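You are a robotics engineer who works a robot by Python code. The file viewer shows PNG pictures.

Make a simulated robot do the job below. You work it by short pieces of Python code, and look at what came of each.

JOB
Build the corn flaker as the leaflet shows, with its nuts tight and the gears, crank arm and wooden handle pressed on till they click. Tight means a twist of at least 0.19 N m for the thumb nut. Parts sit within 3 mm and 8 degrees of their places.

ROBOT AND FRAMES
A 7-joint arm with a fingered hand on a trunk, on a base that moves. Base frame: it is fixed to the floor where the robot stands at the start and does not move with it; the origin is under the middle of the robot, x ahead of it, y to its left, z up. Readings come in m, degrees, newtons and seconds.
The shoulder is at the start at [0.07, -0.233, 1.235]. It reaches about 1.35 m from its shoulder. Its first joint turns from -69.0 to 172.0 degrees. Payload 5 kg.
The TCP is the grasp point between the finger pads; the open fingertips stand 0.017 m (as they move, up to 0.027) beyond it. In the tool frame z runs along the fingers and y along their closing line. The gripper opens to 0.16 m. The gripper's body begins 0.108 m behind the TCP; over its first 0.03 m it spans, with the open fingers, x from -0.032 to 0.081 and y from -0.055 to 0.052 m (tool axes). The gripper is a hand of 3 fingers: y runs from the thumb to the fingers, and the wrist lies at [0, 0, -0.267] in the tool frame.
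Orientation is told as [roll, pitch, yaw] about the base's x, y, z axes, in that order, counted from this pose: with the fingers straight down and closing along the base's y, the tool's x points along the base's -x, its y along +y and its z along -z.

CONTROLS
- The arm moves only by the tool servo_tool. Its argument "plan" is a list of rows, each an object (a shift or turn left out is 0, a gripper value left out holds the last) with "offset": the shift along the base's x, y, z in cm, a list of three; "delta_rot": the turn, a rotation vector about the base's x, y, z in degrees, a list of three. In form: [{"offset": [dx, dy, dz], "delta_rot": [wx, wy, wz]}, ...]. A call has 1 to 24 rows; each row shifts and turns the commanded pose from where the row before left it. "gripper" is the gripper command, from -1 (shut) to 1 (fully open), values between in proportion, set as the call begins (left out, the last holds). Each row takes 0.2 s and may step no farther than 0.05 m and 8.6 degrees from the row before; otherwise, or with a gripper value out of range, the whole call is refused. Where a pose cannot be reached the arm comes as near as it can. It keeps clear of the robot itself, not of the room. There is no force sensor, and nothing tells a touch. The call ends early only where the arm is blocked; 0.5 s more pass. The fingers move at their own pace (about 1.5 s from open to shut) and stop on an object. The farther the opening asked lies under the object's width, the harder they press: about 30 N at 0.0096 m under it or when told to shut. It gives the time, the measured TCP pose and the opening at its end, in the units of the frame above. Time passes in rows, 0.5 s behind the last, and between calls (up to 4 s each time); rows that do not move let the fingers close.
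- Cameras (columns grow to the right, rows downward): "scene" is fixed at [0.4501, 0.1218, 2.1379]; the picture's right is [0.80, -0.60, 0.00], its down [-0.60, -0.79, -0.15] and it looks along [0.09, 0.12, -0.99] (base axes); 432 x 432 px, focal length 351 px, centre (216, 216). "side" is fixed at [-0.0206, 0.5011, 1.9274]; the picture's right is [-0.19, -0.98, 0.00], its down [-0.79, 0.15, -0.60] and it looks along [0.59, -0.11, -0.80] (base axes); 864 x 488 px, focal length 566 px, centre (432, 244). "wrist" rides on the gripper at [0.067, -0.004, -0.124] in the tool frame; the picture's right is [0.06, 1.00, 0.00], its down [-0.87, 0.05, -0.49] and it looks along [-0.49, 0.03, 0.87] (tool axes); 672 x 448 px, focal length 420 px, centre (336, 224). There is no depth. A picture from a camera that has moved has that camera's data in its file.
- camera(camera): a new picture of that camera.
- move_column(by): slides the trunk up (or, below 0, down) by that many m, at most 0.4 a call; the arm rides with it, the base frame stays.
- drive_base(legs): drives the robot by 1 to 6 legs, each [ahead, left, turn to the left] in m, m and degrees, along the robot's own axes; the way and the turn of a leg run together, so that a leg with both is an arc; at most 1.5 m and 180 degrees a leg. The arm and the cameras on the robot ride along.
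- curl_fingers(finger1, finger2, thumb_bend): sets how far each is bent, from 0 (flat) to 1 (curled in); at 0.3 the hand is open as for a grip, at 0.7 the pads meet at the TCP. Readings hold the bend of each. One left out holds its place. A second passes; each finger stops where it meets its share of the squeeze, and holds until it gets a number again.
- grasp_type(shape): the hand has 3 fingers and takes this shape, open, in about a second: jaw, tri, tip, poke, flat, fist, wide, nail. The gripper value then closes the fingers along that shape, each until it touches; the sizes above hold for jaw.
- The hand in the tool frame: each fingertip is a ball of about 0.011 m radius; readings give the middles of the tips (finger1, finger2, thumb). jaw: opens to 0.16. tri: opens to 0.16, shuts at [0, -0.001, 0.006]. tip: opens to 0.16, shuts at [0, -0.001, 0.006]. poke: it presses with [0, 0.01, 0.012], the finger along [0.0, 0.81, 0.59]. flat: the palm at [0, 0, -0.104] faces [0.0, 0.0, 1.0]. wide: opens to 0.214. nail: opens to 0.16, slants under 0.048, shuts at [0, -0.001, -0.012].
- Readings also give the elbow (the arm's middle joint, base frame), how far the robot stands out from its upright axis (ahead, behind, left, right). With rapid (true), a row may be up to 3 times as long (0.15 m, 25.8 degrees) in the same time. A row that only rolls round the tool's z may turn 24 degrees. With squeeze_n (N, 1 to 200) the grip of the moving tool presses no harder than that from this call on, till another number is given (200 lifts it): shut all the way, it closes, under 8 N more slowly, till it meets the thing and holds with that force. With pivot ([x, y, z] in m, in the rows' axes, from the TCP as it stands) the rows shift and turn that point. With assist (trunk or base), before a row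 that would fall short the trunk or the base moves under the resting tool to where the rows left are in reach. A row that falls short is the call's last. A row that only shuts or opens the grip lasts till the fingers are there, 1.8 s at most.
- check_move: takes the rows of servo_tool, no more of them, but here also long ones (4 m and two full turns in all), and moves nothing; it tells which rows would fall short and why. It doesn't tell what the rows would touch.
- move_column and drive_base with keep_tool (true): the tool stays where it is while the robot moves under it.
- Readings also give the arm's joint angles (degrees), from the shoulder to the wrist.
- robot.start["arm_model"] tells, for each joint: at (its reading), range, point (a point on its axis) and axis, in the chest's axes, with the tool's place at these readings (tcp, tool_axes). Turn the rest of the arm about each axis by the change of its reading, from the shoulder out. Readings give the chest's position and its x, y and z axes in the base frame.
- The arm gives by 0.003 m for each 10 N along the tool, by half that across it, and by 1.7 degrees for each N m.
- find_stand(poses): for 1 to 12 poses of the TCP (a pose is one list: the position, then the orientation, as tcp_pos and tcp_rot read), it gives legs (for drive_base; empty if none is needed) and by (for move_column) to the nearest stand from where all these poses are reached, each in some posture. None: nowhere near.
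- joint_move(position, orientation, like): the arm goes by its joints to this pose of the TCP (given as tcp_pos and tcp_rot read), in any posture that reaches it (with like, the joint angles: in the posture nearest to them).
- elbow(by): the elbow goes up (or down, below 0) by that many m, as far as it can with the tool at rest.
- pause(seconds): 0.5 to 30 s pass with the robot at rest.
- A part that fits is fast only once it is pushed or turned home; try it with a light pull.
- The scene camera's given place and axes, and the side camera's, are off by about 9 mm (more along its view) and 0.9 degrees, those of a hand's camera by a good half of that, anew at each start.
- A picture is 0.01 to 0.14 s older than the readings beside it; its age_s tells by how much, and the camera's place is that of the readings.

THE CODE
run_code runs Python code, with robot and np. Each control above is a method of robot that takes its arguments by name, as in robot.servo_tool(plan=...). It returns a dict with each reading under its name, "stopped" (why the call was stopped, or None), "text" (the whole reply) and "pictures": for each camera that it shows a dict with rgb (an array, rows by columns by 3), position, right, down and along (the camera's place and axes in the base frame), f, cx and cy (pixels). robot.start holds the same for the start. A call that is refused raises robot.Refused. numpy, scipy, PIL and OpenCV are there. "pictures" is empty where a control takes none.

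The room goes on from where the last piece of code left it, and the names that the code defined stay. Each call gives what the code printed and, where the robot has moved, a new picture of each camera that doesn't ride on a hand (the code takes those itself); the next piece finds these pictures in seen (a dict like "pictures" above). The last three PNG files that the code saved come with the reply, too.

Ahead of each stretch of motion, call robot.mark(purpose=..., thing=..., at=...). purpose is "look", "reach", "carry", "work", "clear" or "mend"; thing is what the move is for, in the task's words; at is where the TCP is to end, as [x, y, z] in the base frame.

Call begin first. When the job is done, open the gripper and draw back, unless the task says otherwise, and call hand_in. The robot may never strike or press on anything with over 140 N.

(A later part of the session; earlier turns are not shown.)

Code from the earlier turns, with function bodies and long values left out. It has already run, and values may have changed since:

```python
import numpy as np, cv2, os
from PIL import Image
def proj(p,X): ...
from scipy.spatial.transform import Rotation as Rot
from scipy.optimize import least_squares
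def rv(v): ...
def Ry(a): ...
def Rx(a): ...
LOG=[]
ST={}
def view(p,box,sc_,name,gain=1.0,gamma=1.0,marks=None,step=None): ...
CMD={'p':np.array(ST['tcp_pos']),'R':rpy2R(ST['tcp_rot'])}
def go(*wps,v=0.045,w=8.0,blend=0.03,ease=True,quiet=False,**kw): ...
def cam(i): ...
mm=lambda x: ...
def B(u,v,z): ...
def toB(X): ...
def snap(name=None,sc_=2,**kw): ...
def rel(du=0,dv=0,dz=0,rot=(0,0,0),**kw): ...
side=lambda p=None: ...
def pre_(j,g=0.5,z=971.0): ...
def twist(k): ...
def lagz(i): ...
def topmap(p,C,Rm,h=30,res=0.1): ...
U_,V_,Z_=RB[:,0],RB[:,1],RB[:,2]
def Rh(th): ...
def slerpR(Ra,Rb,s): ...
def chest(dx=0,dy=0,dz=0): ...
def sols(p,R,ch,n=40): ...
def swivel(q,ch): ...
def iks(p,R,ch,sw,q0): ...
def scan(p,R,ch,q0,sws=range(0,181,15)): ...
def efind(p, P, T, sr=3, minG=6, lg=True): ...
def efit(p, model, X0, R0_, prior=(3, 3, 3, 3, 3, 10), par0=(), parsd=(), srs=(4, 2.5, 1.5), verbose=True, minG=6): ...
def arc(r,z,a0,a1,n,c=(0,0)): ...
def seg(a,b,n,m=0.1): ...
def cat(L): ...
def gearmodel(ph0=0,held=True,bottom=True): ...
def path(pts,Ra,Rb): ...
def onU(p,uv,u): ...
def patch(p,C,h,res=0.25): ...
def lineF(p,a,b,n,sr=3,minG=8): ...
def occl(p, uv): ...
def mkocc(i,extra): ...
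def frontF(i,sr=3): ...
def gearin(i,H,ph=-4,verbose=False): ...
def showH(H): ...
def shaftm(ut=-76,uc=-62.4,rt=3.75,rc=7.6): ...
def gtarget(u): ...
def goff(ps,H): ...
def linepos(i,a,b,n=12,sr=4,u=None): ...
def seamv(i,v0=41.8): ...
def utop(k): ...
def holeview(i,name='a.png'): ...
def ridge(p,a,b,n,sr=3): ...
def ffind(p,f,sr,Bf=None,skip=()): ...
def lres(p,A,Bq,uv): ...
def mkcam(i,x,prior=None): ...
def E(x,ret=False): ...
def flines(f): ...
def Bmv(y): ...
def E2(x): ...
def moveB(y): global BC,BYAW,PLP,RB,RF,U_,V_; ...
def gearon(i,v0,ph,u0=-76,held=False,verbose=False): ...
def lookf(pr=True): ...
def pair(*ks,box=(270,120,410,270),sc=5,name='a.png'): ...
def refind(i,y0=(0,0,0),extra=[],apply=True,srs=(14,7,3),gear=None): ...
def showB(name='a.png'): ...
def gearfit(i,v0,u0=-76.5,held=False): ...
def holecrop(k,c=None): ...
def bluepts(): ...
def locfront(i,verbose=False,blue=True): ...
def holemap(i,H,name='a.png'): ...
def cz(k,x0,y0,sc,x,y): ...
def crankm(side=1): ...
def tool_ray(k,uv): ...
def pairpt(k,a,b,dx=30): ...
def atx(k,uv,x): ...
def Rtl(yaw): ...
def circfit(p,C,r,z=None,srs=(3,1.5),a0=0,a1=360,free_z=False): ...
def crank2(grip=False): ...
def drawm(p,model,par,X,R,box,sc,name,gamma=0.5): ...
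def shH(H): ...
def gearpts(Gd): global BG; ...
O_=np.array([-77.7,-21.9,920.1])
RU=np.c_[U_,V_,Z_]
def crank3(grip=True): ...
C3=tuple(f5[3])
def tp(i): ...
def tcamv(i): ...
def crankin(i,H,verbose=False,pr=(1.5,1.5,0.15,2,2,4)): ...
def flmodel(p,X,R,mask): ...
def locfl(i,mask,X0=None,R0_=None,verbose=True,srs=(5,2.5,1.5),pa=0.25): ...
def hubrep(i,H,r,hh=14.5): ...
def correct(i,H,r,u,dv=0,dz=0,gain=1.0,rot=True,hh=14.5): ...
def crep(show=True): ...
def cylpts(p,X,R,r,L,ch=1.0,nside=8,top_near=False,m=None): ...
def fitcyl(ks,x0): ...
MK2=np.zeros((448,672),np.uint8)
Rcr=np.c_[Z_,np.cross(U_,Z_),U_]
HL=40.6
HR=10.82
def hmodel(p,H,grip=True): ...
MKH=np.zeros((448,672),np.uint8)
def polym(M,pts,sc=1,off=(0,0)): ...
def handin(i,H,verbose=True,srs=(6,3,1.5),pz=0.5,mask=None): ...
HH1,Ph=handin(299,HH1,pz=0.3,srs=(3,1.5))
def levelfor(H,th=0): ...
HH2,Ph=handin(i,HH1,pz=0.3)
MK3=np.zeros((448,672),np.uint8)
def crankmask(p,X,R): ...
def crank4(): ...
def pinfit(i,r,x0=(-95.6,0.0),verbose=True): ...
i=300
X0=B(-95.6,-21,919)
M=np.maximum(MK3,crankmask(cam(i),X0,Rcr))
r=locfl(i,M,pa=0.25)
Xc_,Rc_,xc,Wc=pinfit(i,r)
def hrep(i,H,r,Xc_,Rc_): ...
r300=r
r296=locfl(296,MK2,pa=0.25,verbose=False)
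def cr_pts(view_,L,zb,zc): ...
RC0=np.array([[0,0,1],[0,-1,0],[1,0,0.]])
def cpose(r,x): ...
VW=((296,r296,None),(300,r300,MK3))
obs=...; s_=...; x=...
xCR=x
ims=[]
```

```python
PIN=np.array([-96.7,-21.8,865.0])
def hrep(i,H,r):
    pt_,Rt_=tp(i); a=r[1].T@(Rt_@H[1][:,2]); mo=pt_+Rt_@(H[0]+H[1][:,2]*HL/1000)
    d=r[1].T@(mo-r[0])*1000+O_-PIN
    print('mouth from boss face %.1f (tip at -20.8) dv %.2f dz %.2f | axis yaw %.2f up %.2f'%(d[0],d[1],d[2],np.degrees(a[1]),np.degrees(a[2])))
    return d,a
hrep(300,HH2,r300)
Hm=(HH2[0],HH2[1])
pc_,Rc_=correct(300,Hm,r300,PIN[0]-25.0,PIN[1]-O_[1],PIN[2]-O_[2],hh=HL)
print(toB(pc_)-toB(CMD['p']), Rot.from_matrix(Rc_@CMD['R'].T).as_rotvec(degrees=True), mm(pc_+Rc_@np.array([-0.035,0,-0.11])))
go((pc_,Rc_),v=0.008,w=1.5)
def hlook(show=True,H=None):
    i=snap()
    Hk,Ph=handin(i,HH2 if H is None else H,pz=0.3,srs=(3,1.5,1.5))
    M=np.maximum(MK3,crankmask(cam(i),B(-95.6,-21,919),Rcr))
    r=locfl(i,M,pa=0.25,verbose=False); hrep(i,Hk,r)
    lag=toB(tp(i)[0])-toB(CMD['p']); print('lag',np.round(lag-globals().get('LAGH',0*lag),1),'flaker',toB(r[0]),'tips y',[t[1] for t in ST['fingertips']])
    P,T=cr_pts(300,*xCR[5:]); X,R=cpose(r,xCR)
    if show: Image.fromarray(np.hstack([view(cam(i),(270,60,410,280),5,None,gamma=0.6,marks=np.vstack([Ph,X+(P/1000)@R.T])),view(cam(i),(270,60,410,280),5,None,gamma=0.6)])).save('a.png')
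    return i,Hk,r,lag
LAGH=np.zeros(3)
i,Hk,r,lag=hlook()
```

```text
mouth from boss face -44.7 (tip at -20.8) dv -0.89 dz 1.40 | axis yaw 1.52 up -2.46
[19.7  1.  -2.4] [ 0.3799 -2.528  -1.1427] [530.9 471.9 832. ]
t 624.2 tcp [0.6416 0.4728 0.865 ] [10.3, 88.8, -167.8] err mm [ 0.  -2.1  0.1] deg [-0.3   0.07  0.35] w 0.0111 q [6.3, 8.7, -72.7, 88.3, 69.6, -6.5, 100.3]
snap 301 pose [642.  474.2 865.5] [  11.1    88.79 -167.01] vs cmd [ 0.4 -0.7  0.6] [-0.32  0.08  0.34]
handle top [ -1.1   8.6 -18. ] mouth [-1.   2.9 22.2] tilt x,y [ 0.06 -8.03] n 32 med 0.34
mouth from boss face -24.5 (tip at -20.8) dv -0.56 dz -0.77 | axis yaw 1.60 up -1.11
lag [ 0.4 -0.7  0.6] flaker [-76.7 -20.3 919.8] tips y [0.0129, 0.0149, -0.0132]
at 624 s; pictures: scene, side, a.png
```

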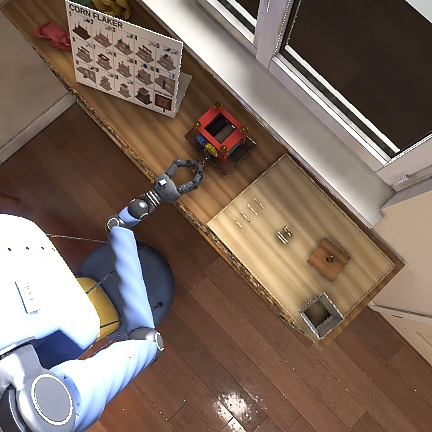

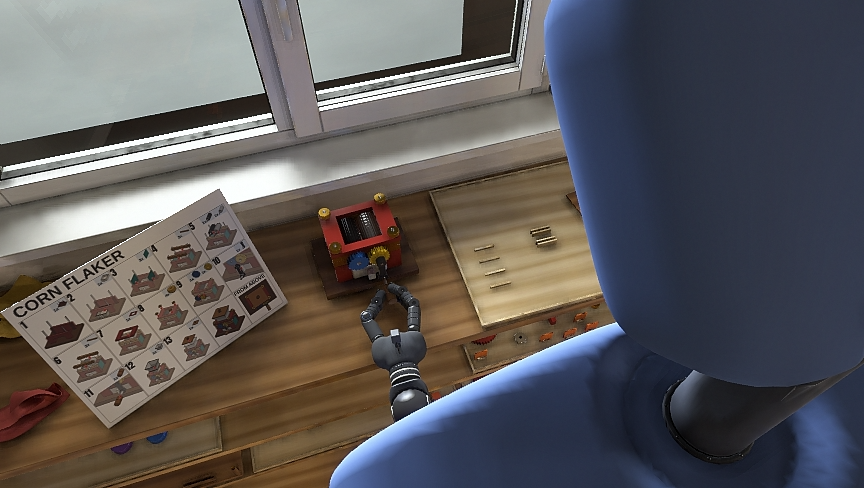

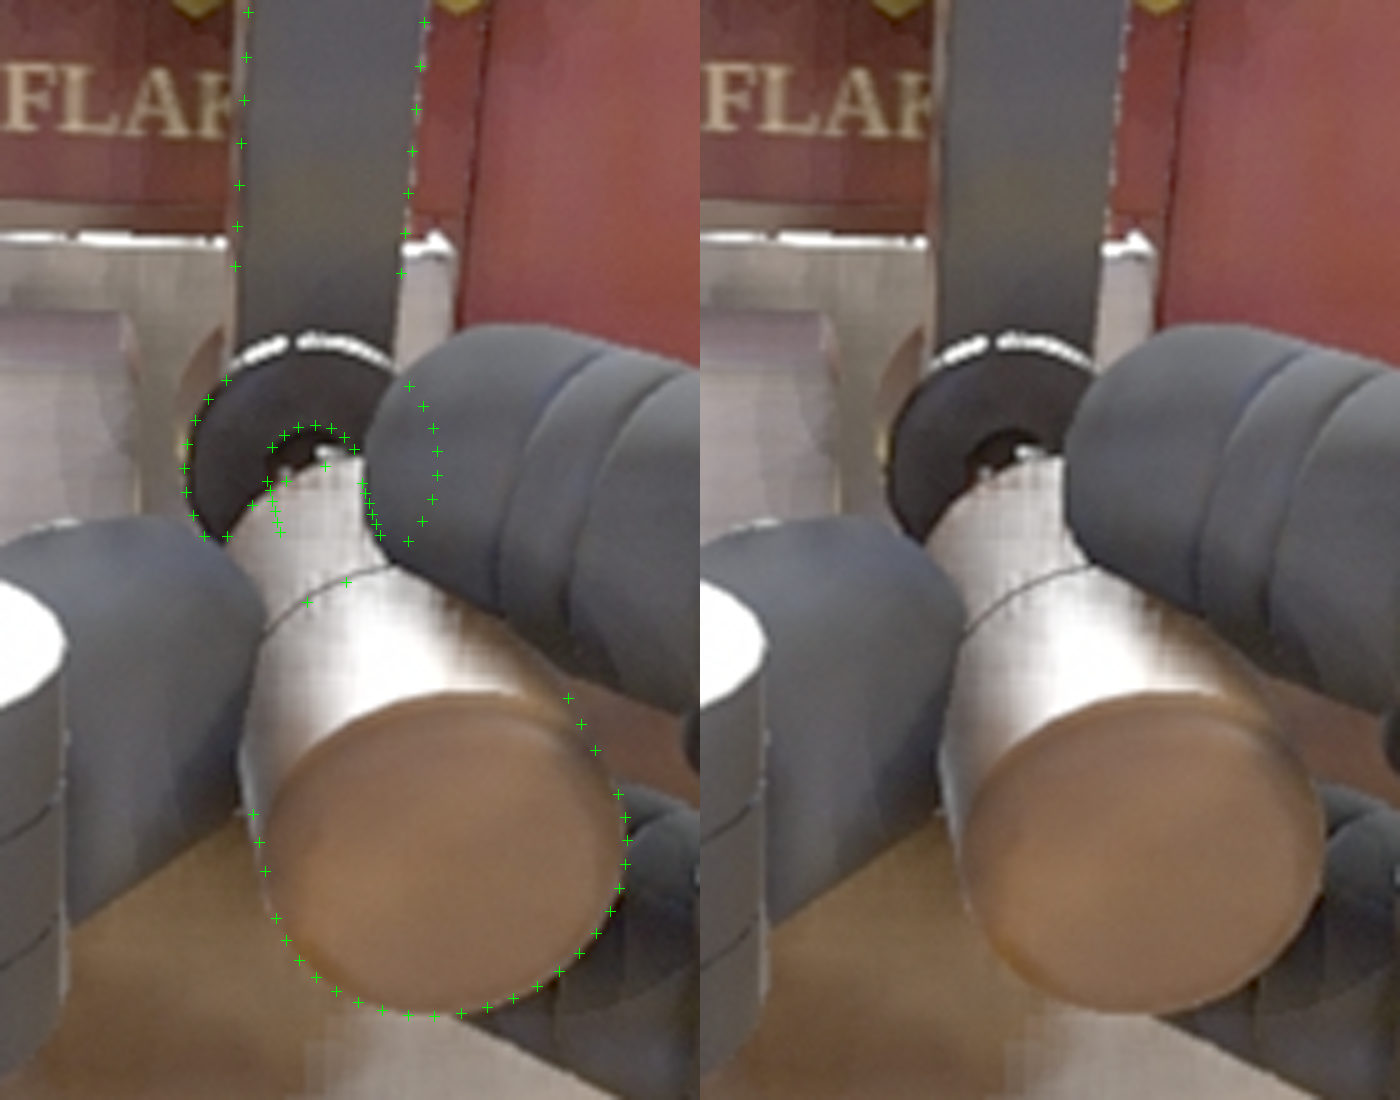

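```python
def hmodel(p,H,grip=True):
    P,T=cylpts(p,H[0],H[1],HR,HL,nside=10)
    c=H[1].T@(np.array(p['position'])-H[0])*1000; a0=np.degrees(np.arctan2(c[1],c[0]))
    P2,T2=arc(HR,HL-20.2,a0-60,a0+60,9)
    P3,T3=arc(HR,HL,a0-70,a0+10,17)
    return np.vstack([P[10:],P2,P3]),np.vstack([T[10:],T2,T3])
MKH2=MKH.copy(); cv2.circle(MKH2,(335,151),4,255,-1); cv2.circle(MKH2,(327,155),1,255,-1)
for k in (300,301):
    for pz in (0.1,0.3,2):
        HZ=-18.6
        Hq,Pq=handin(k,HH2,pz=pz,srs=(2,1.5,1.5),mask=MKH2); hrep(k,Hq,r if k==301 else r300)
Hq,Pq=handin(301,HH2,pz=0.3,srs=(2,1.5,1.5),mask=MKH2)
view(cam(301),(305,135,405,275),8,'a.png',gamma=0.6,marks=Pq);
```

```text
handle top [ -1.1   8.5 -18.5] mouth [-0.3  3.4 21.7] tilt x,y [ 1.15 -7.26] n 40 med 0.27
mouth from boss face -44.9 (tip at -20.8) dv -0.78 dz 1.50 | axis yaw 1.61 up -2.52
handle top [ -1.3   8.6 -18.2] mouth [-0.4  3.4 22. ] tilt x,y [ 1.36 -7.35] n 40 med 0.23
mouth from boss face -44.6 (tip at -20.8) dv -0.81 dz 1.38 | axis yaw 1.70 up -2.31
handle top [ -1.5   8.6 -17.9] mouth [-0.5  3.3 22.3] tilt x,y [ 1.51 -7.46] n 40 med 0.2
mouth from boss face -44.3 (tip at -20.8) dv -0.81 dz 1.27 | axis yaw 1.80 up -2.16
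handle top [ -0.7   8.5 -18.5] mouth [-0.6  3.2 21.7] tilt x,y [ 0.17 -7.52] n 37 med 0.33
mouth from boss face -25.0 (tip at -20.8) dv -0.73 dz -0.34 | axis yaw 1.09 up -1.00
handle top [ -1.1   8.6 -18. ] mouth [-0.7  3.2 22.2] tilt x,y [ 0.52 -7.67] n 38 med 0.29
mouth from boss face -24.5 (tip at -20.8) dv -0.80 dz -0.49 | axis yaw 1.24 up -0.65
handle top [ -1.4   8.7 -17.6] mouth [-0.9  3.1 22.6] tilt x,y [ 0.65 -7.87] n 37 med 0.2
mouth from boss face -24.1 (tip at -20.8) dv -0.79 dz -0.69 | axis yaw 1.43 up -0.52
handle top [ -1.1   8.6 -18. ] mouth [-0.7  3.2 22.2] tilt x,y [ 0.52 -7.67] n 38 med 0.29
at 624 s; pictures: a.png
```

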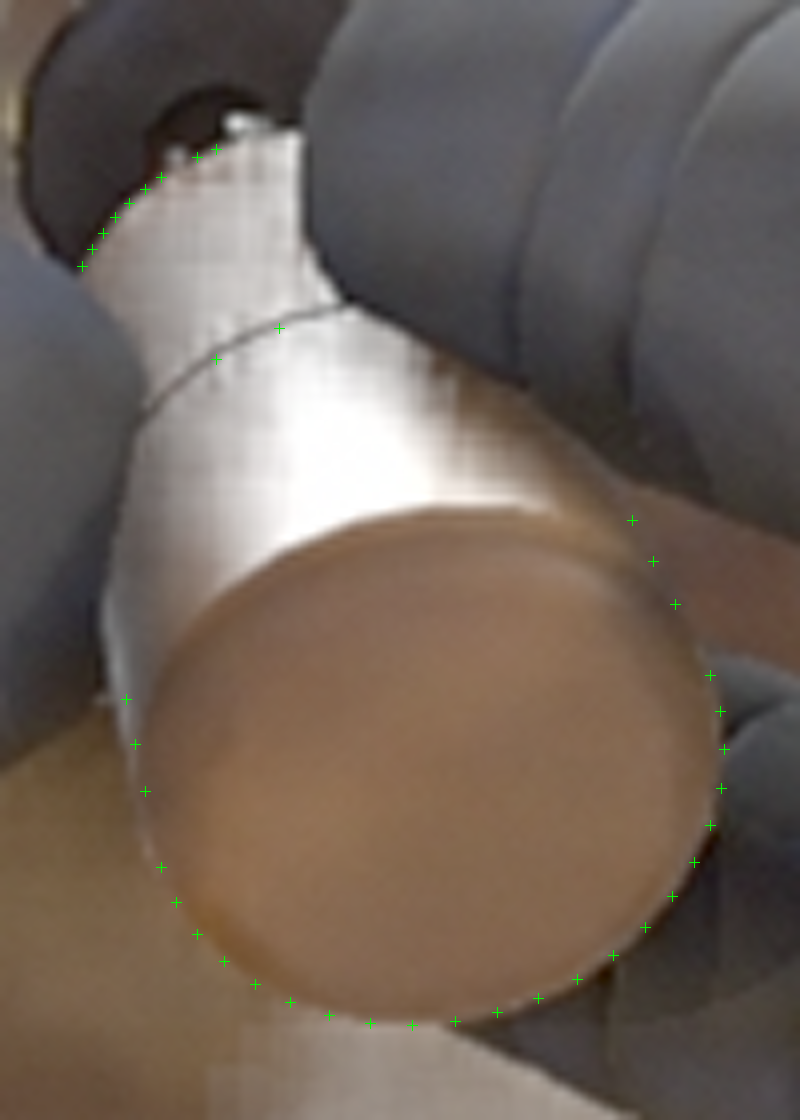

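```python
robot.mark(purpose='work',thing='wooden handle',at=[float(x) for x in CMD['p']+U_*0.026])
LAGH=toB(tp(301)[0])-toB(CMD['p'])
mo_t=np.array([-0.0005,0.0031,0.0214])
M0=CMD['p']+CMD['R']@mo_t
dR=rv(-1.0*Z_)@rv(-0.7*V_); Rn=dR@CMD['R']
print('check axis',np.degrees(RU.T@(dR@U_))[1:])
M1=M0+RU@np.array([2.5,0.55,0.3])/1000
go((M1-Rn@mo_t,Rn),(M1-Rn@mo_t+U_*0.0068,Rn),v=0.0025,w=0.8,blend=0.0005)
MKH=MKH2
i,Hk,r,lag=hlook()
```

```text
check axis [-0.9999  0.7   ]
t 625.7 tcp [0.652  0.4767 0.8657] [-5.7, 89.4, 175.3] err mm [ 1.3 -0.6  0.8] deg [-0.12  0.19  0.44] w 0.0111 q [6.7, 7.5, -71.9, 86.5, 69.8, -5.8, 100.9]
snap 302 pose [652.6 476.6 866.1] [ -3.16  89.36 177.76] vs cmd [ 2.  -0.6  1.1] [-0.14  0.23  0.36]
handle top [ -0.6   8.3 -19. ] mouth [-0.3  3.4 21.3] tilt x,y [ 0.39 -6.91] n 39 med 0.43
mouth from boss face -15.6 (tip at -20.8) dv 0.52 dz 0.13 | axis yaw -0.49 up -0.20
lag [ 1.5 -0.3  0.6] flaker [-75.8 -21.2 920.4] tips y [0.0129, 0.0149, -0.0132]
at 626 s; pictures: scene, side, a.png
```

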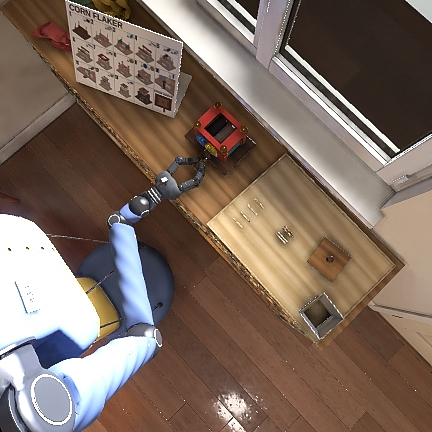

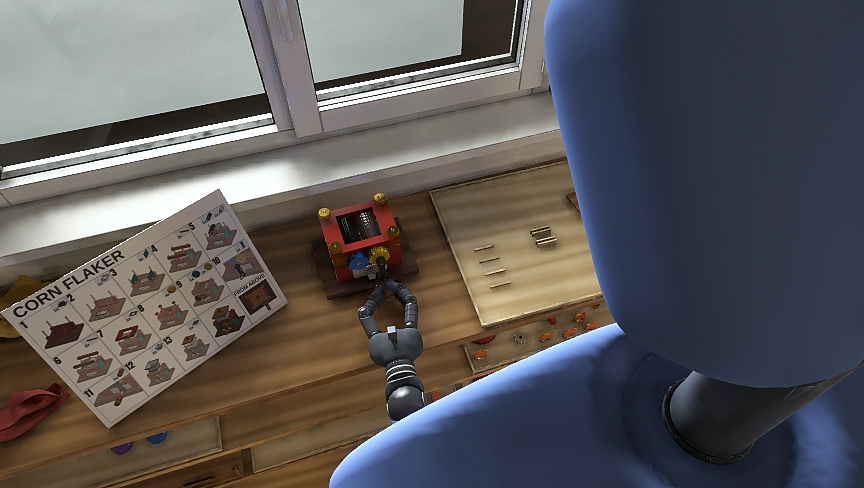

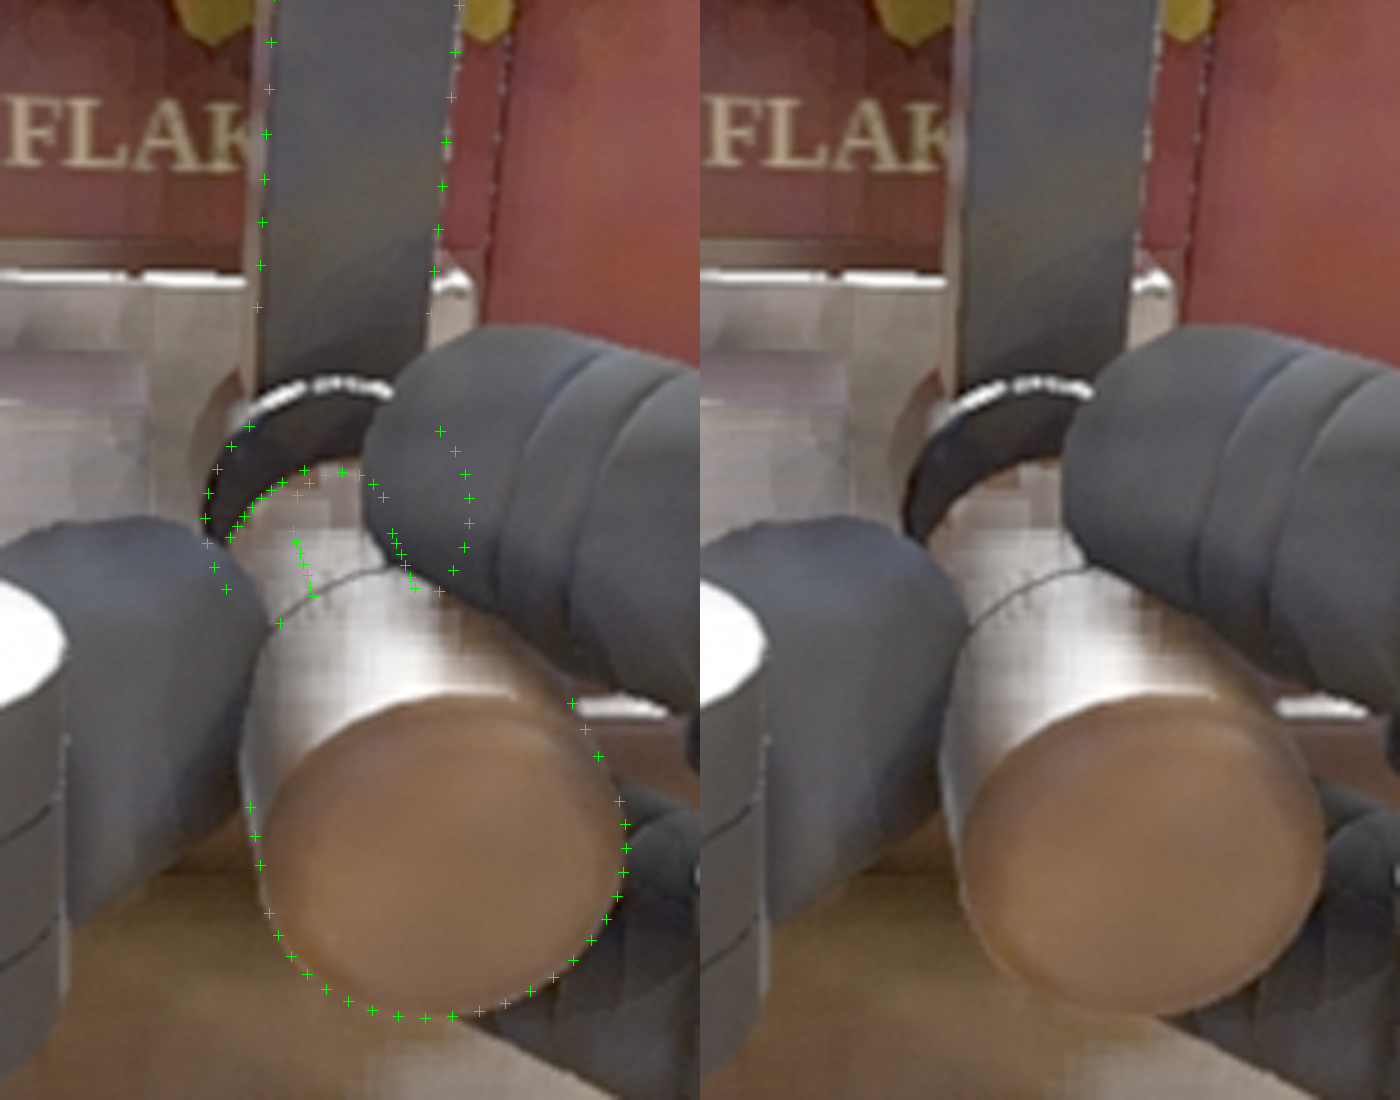

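```python
rel(du=15.3,dv=-0.3,v=0.005)
i,Hk,r,lag=hlook()
```

```text
t 627.2 tcp [0.6659 0.4792 0.8643] [-4.8, 89.4, 176.2] err mm [ 0.  -0.1 -0.6] deg [-0.13  0.19  0.44] w 0.0113 q [7.4, 6.9, -71.1, 85.4, 68.8, -6.1, 101.4]
snap 303 pose [667.4 478.8 865. ] [ -2.34  89.41 178.61] vs cmd [ 1.6 -0.6  0. ] [-0.16  0.18  0.39]
handle top [ -0.2   8.  -20.3] mouth [ 1.1  3.9 20. ] tilt x,y [ 1.75 -5.83] n 39 med 0.29
mouth from boss face -1.8 (tip at -20.8) dv 0.14 dz 0.87 | axis yaw -1.51 up 2.13
lag [ 1.1 -0.2 -0.5] flaker [-75.1 -21.1 919.7] tips y [0.0129, 0.0149, -0.0132]
at 627 s; pictures: scene, side, a.png
```

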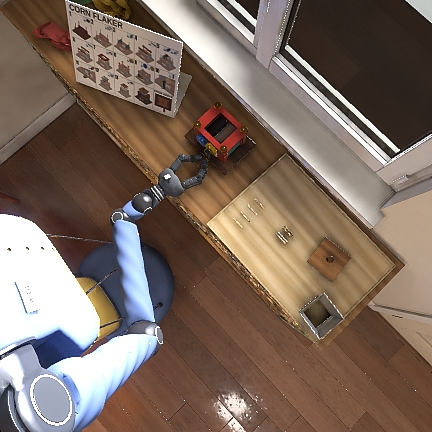

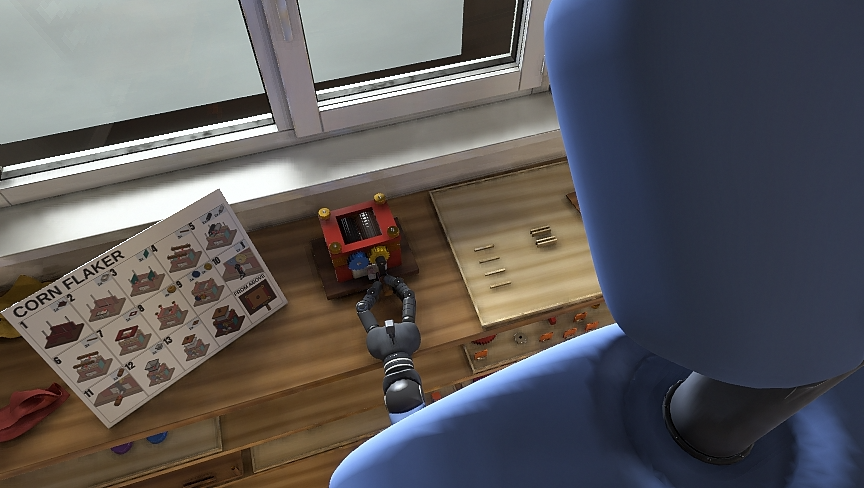

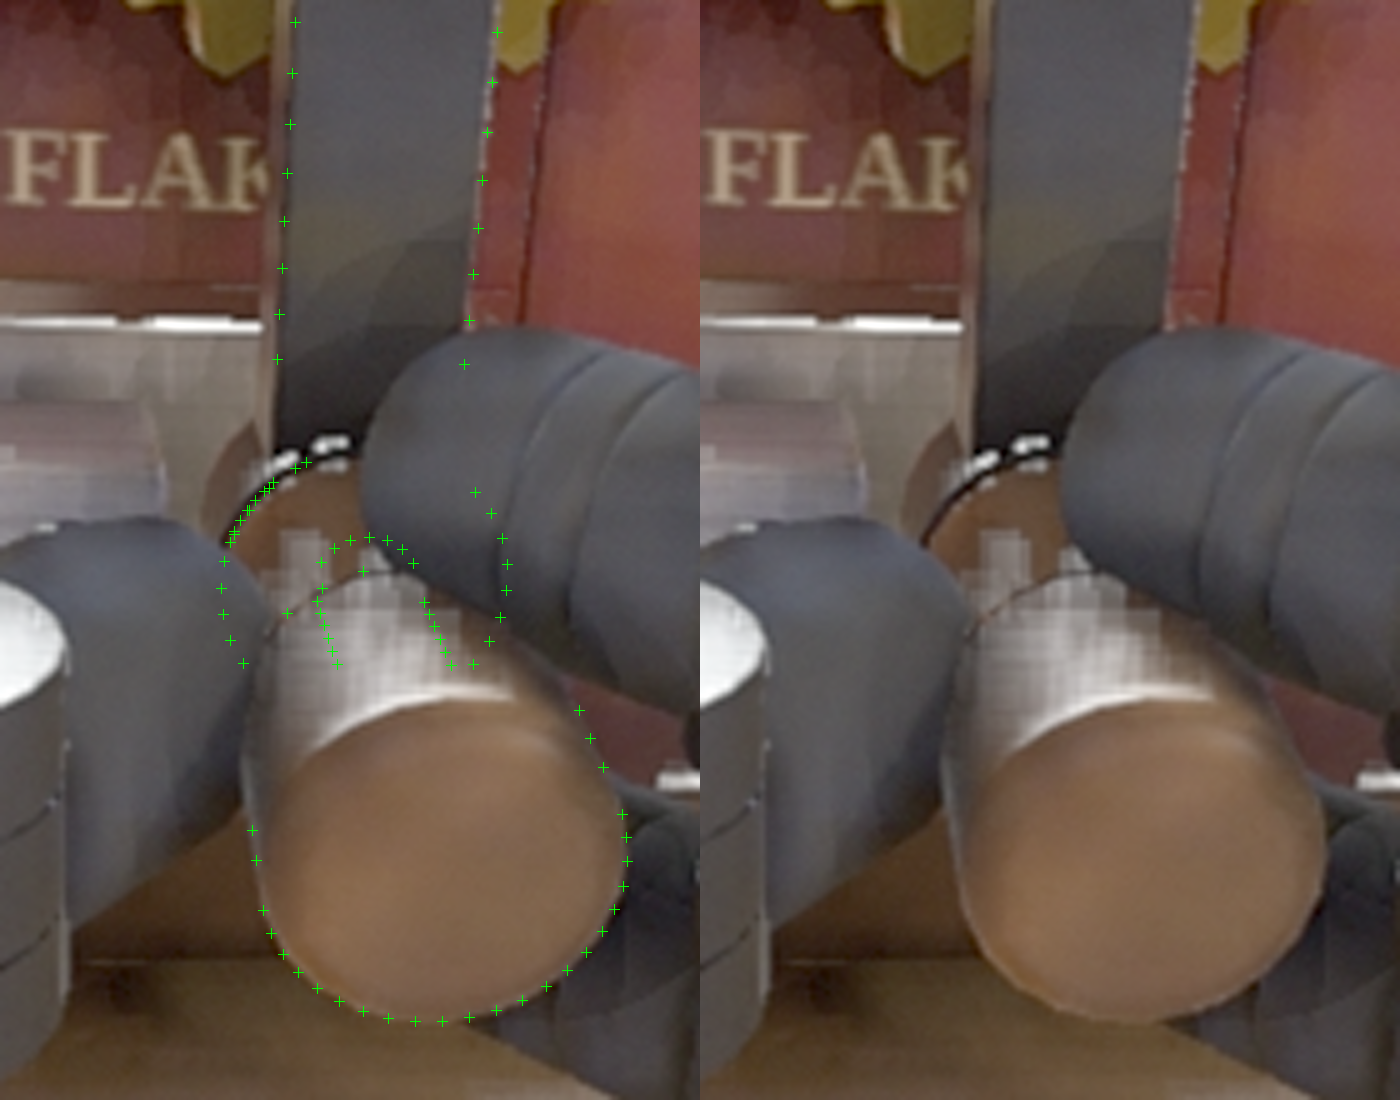

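```python
rel(du=6.8,v=0.002)
i,Hk,r,lag=hlook()
```

```text
t 628.4 tcp [0.6705 0.4805 0.8644] [-1.7, 89.3, 179.2] err mm [-2.1  0.1 -0.5] deg [-0.16  0.29  0.34] w 0.012 q [7.6, 6.7, -70.8, 85.0, 68.5, -6.1, 101.5]
snap 304 pose [670.6 479.4 865.1] [ -1.6   89.34 179.3 ] vs cmd [-1.9 -1.   0.2] [-0.16  0.25  0.35]
handle top [ -0.4   8.9 -21. ] mouth [ 0.2  3.8 19.3] tilt x,y [ 0.82 -7.25] n 40 med 0.17
mouth from boss face 0.7 (tip at -20.8) dv 0.62 dz 0.10 | axis yaw -0.14 up 0.79
lag [-2.4  0.  -0.4] flaker [-75.4 -21.1 919.9] tips y [0.0131, 0.0149, -0.0132]
at 628 s; pictures: scene, side, a.png
```

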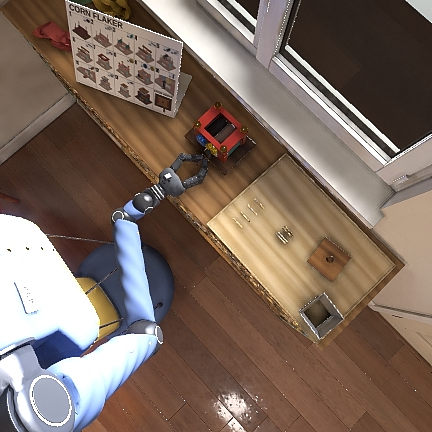

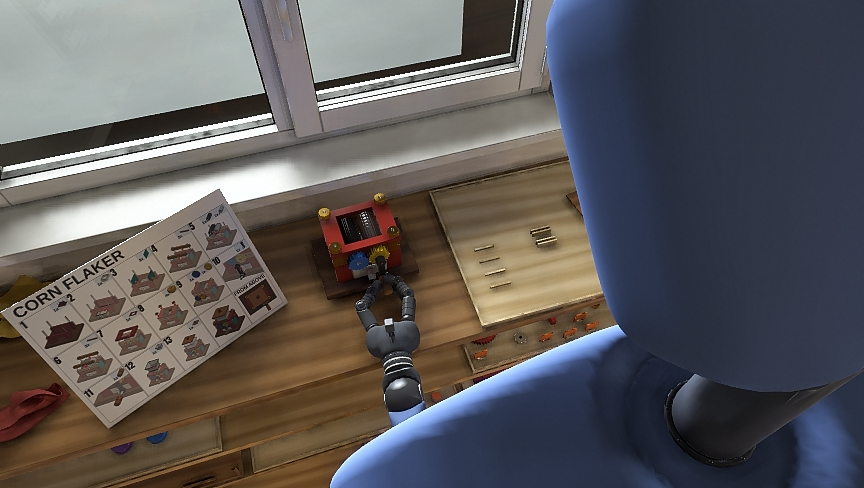

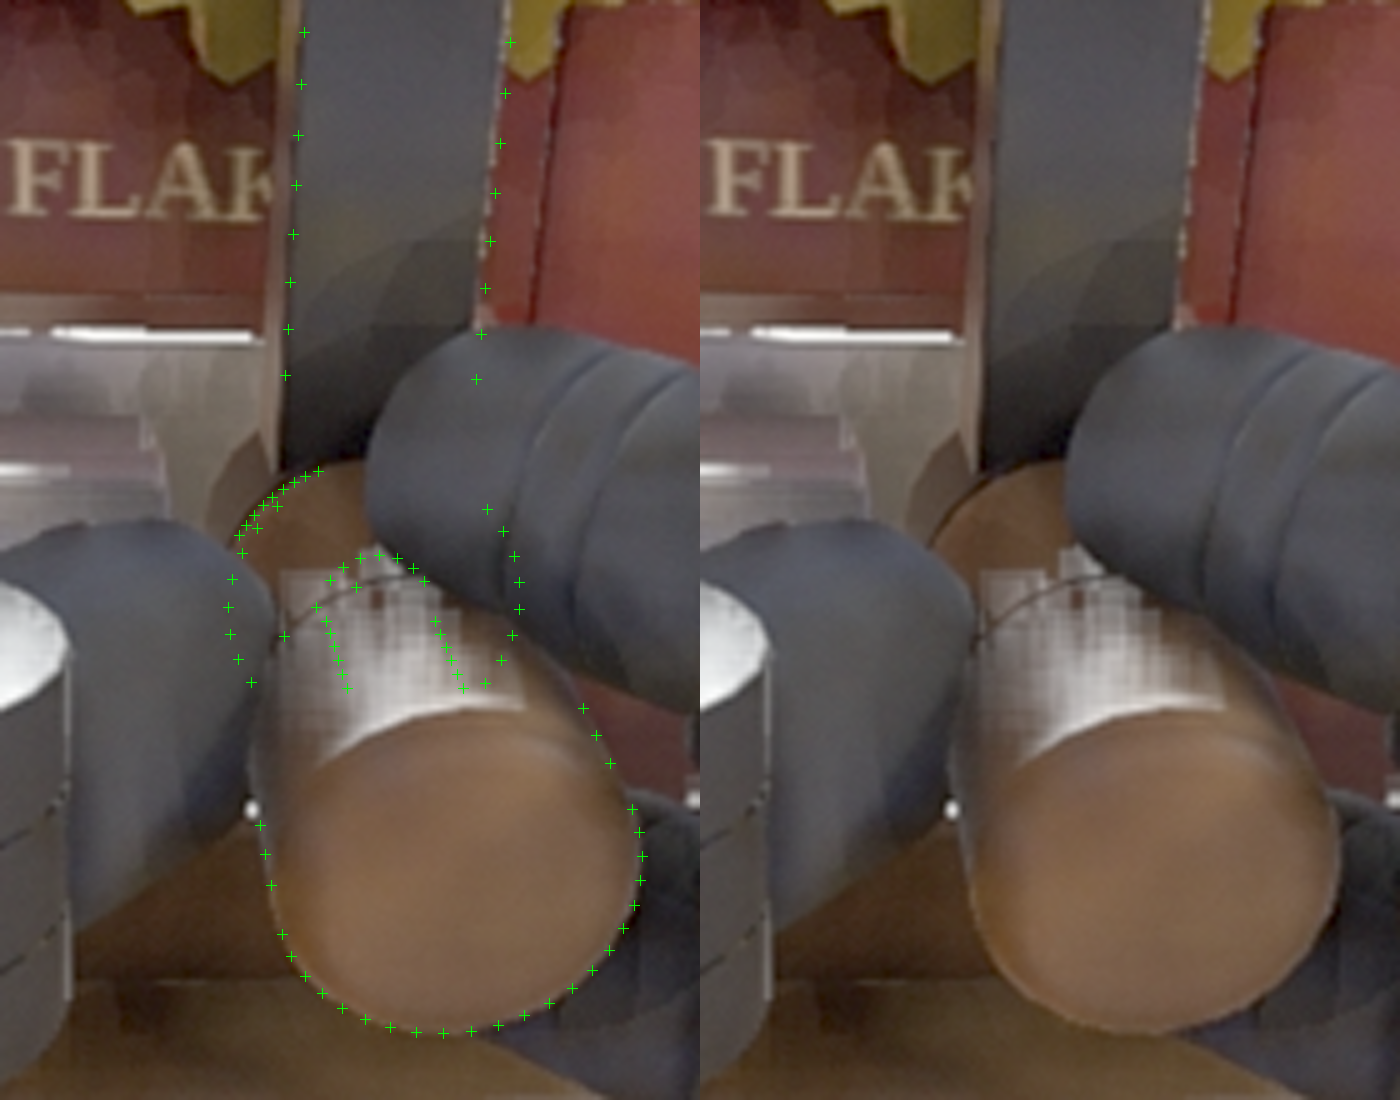

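```python
rel(du=1.3,v=0.002)
i,Hk,r,lag=hlook(False); iP=i
Image.fromarray(np.hstack([view(cam(k),(290,60,410,280),5,None,gamma=0.55) for k in (303,304,i)])).save('a.png')
```

```text
t 629.1 tcp [0.6722 0.4808 0.8629] [-1.2, 89.6, 179.6] err mm [-1.7  0.2 -2. ] deg [-0.17 -0.01  0.24] w 0.0111 q [8.1, 6.6, -71.3, 84.4, 69.0, -6.4, 102.0]
snap 305 pose [673.1 481.2 863.8] [ -1.64  89.55 179.16] vs cmd [-0.8  0.6 -1.1] [-0.16  0.04  0.24]
handle top [ -0.5   8.2 -20.3] mouth [ 0.   3.5 20. ] tilt x,y [ 0.8  -6.65] n 35 med 0.45
mouth from boss face 4.8 (tip at -20.8) dv 1.25 dz -1.14 | axis yaw -1.04 up 0.72
lag [-1.1  1.4 -1.7] flaker [-76.2 -20.1 919.9] tips y [0.0131, 0.0156, -0.0132]
at 629 s; pictures: scene, side, a.png
```

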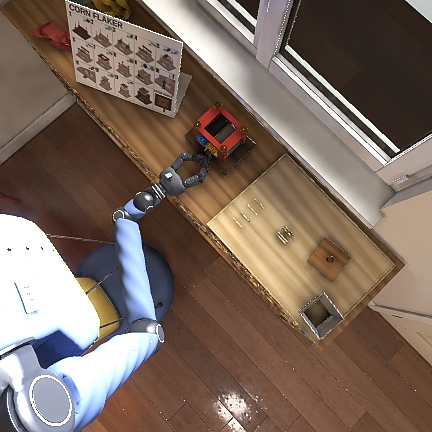

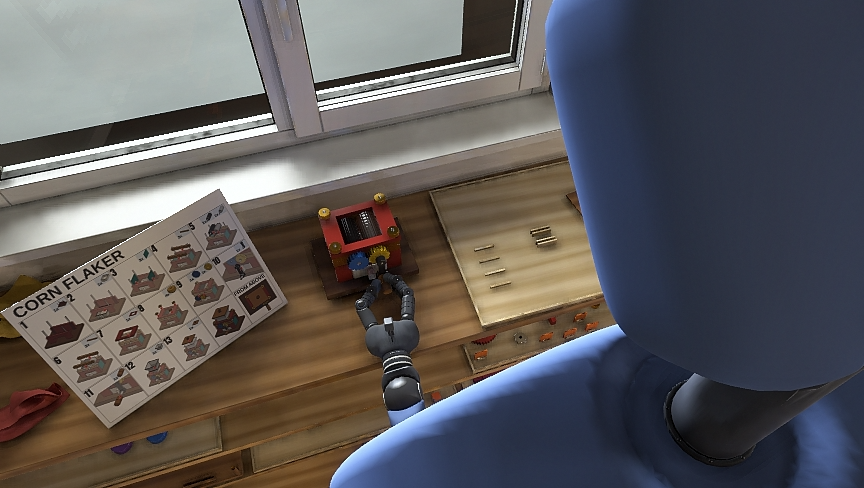

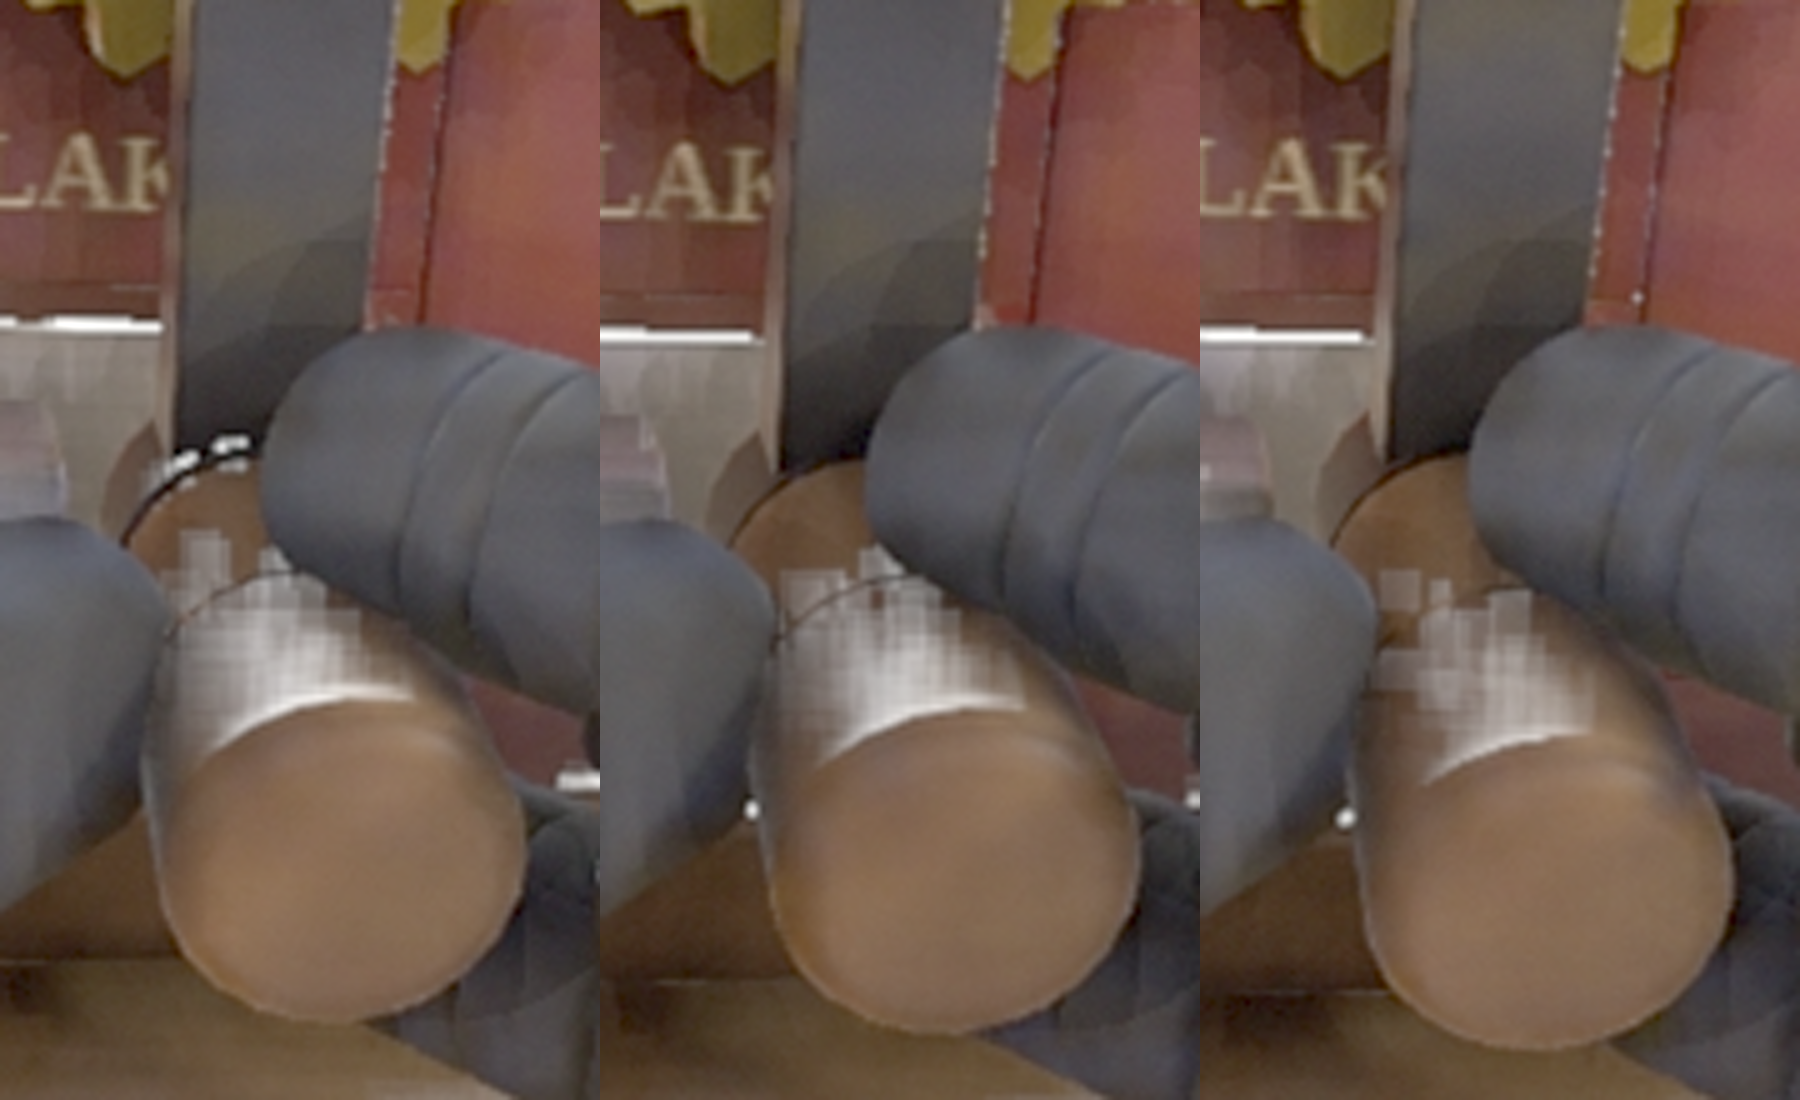

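```python
Image.fromarray(np.vstack([view(cam(k),(90,0,470,200),4,None,gamma=0.6) for k in (304,305)])).save('a.png')
view(side(seen['side']),(335,235,415,305),12,'b.png',gamma=0.6)
for k in (301,302,303,304,305):
    print(k,toB(tp(k)[0]),toB(LOG[k]['cmd'][0]) if not isinstance(LOG[k]['cmd'],dict) else toB(LOG[k]['cmd']['p']))
```

```text
301 [-141.9  -14.7  865.5] [-142.3  -14.   864.9]
302 [-131.   -14.   866.1] [-132.9  -13.   864.9]
303 [-116.1  -14.2  865. ] [-117.6  -13.3  864.9]
304 [-112.8  -14.   865.1] [-110.8  -13.3  864.9]
305 [-110.2  -12.6  863.8] [-109.5  -13.3  864.9]
at 629 s; pictures: a.png, b.png
```

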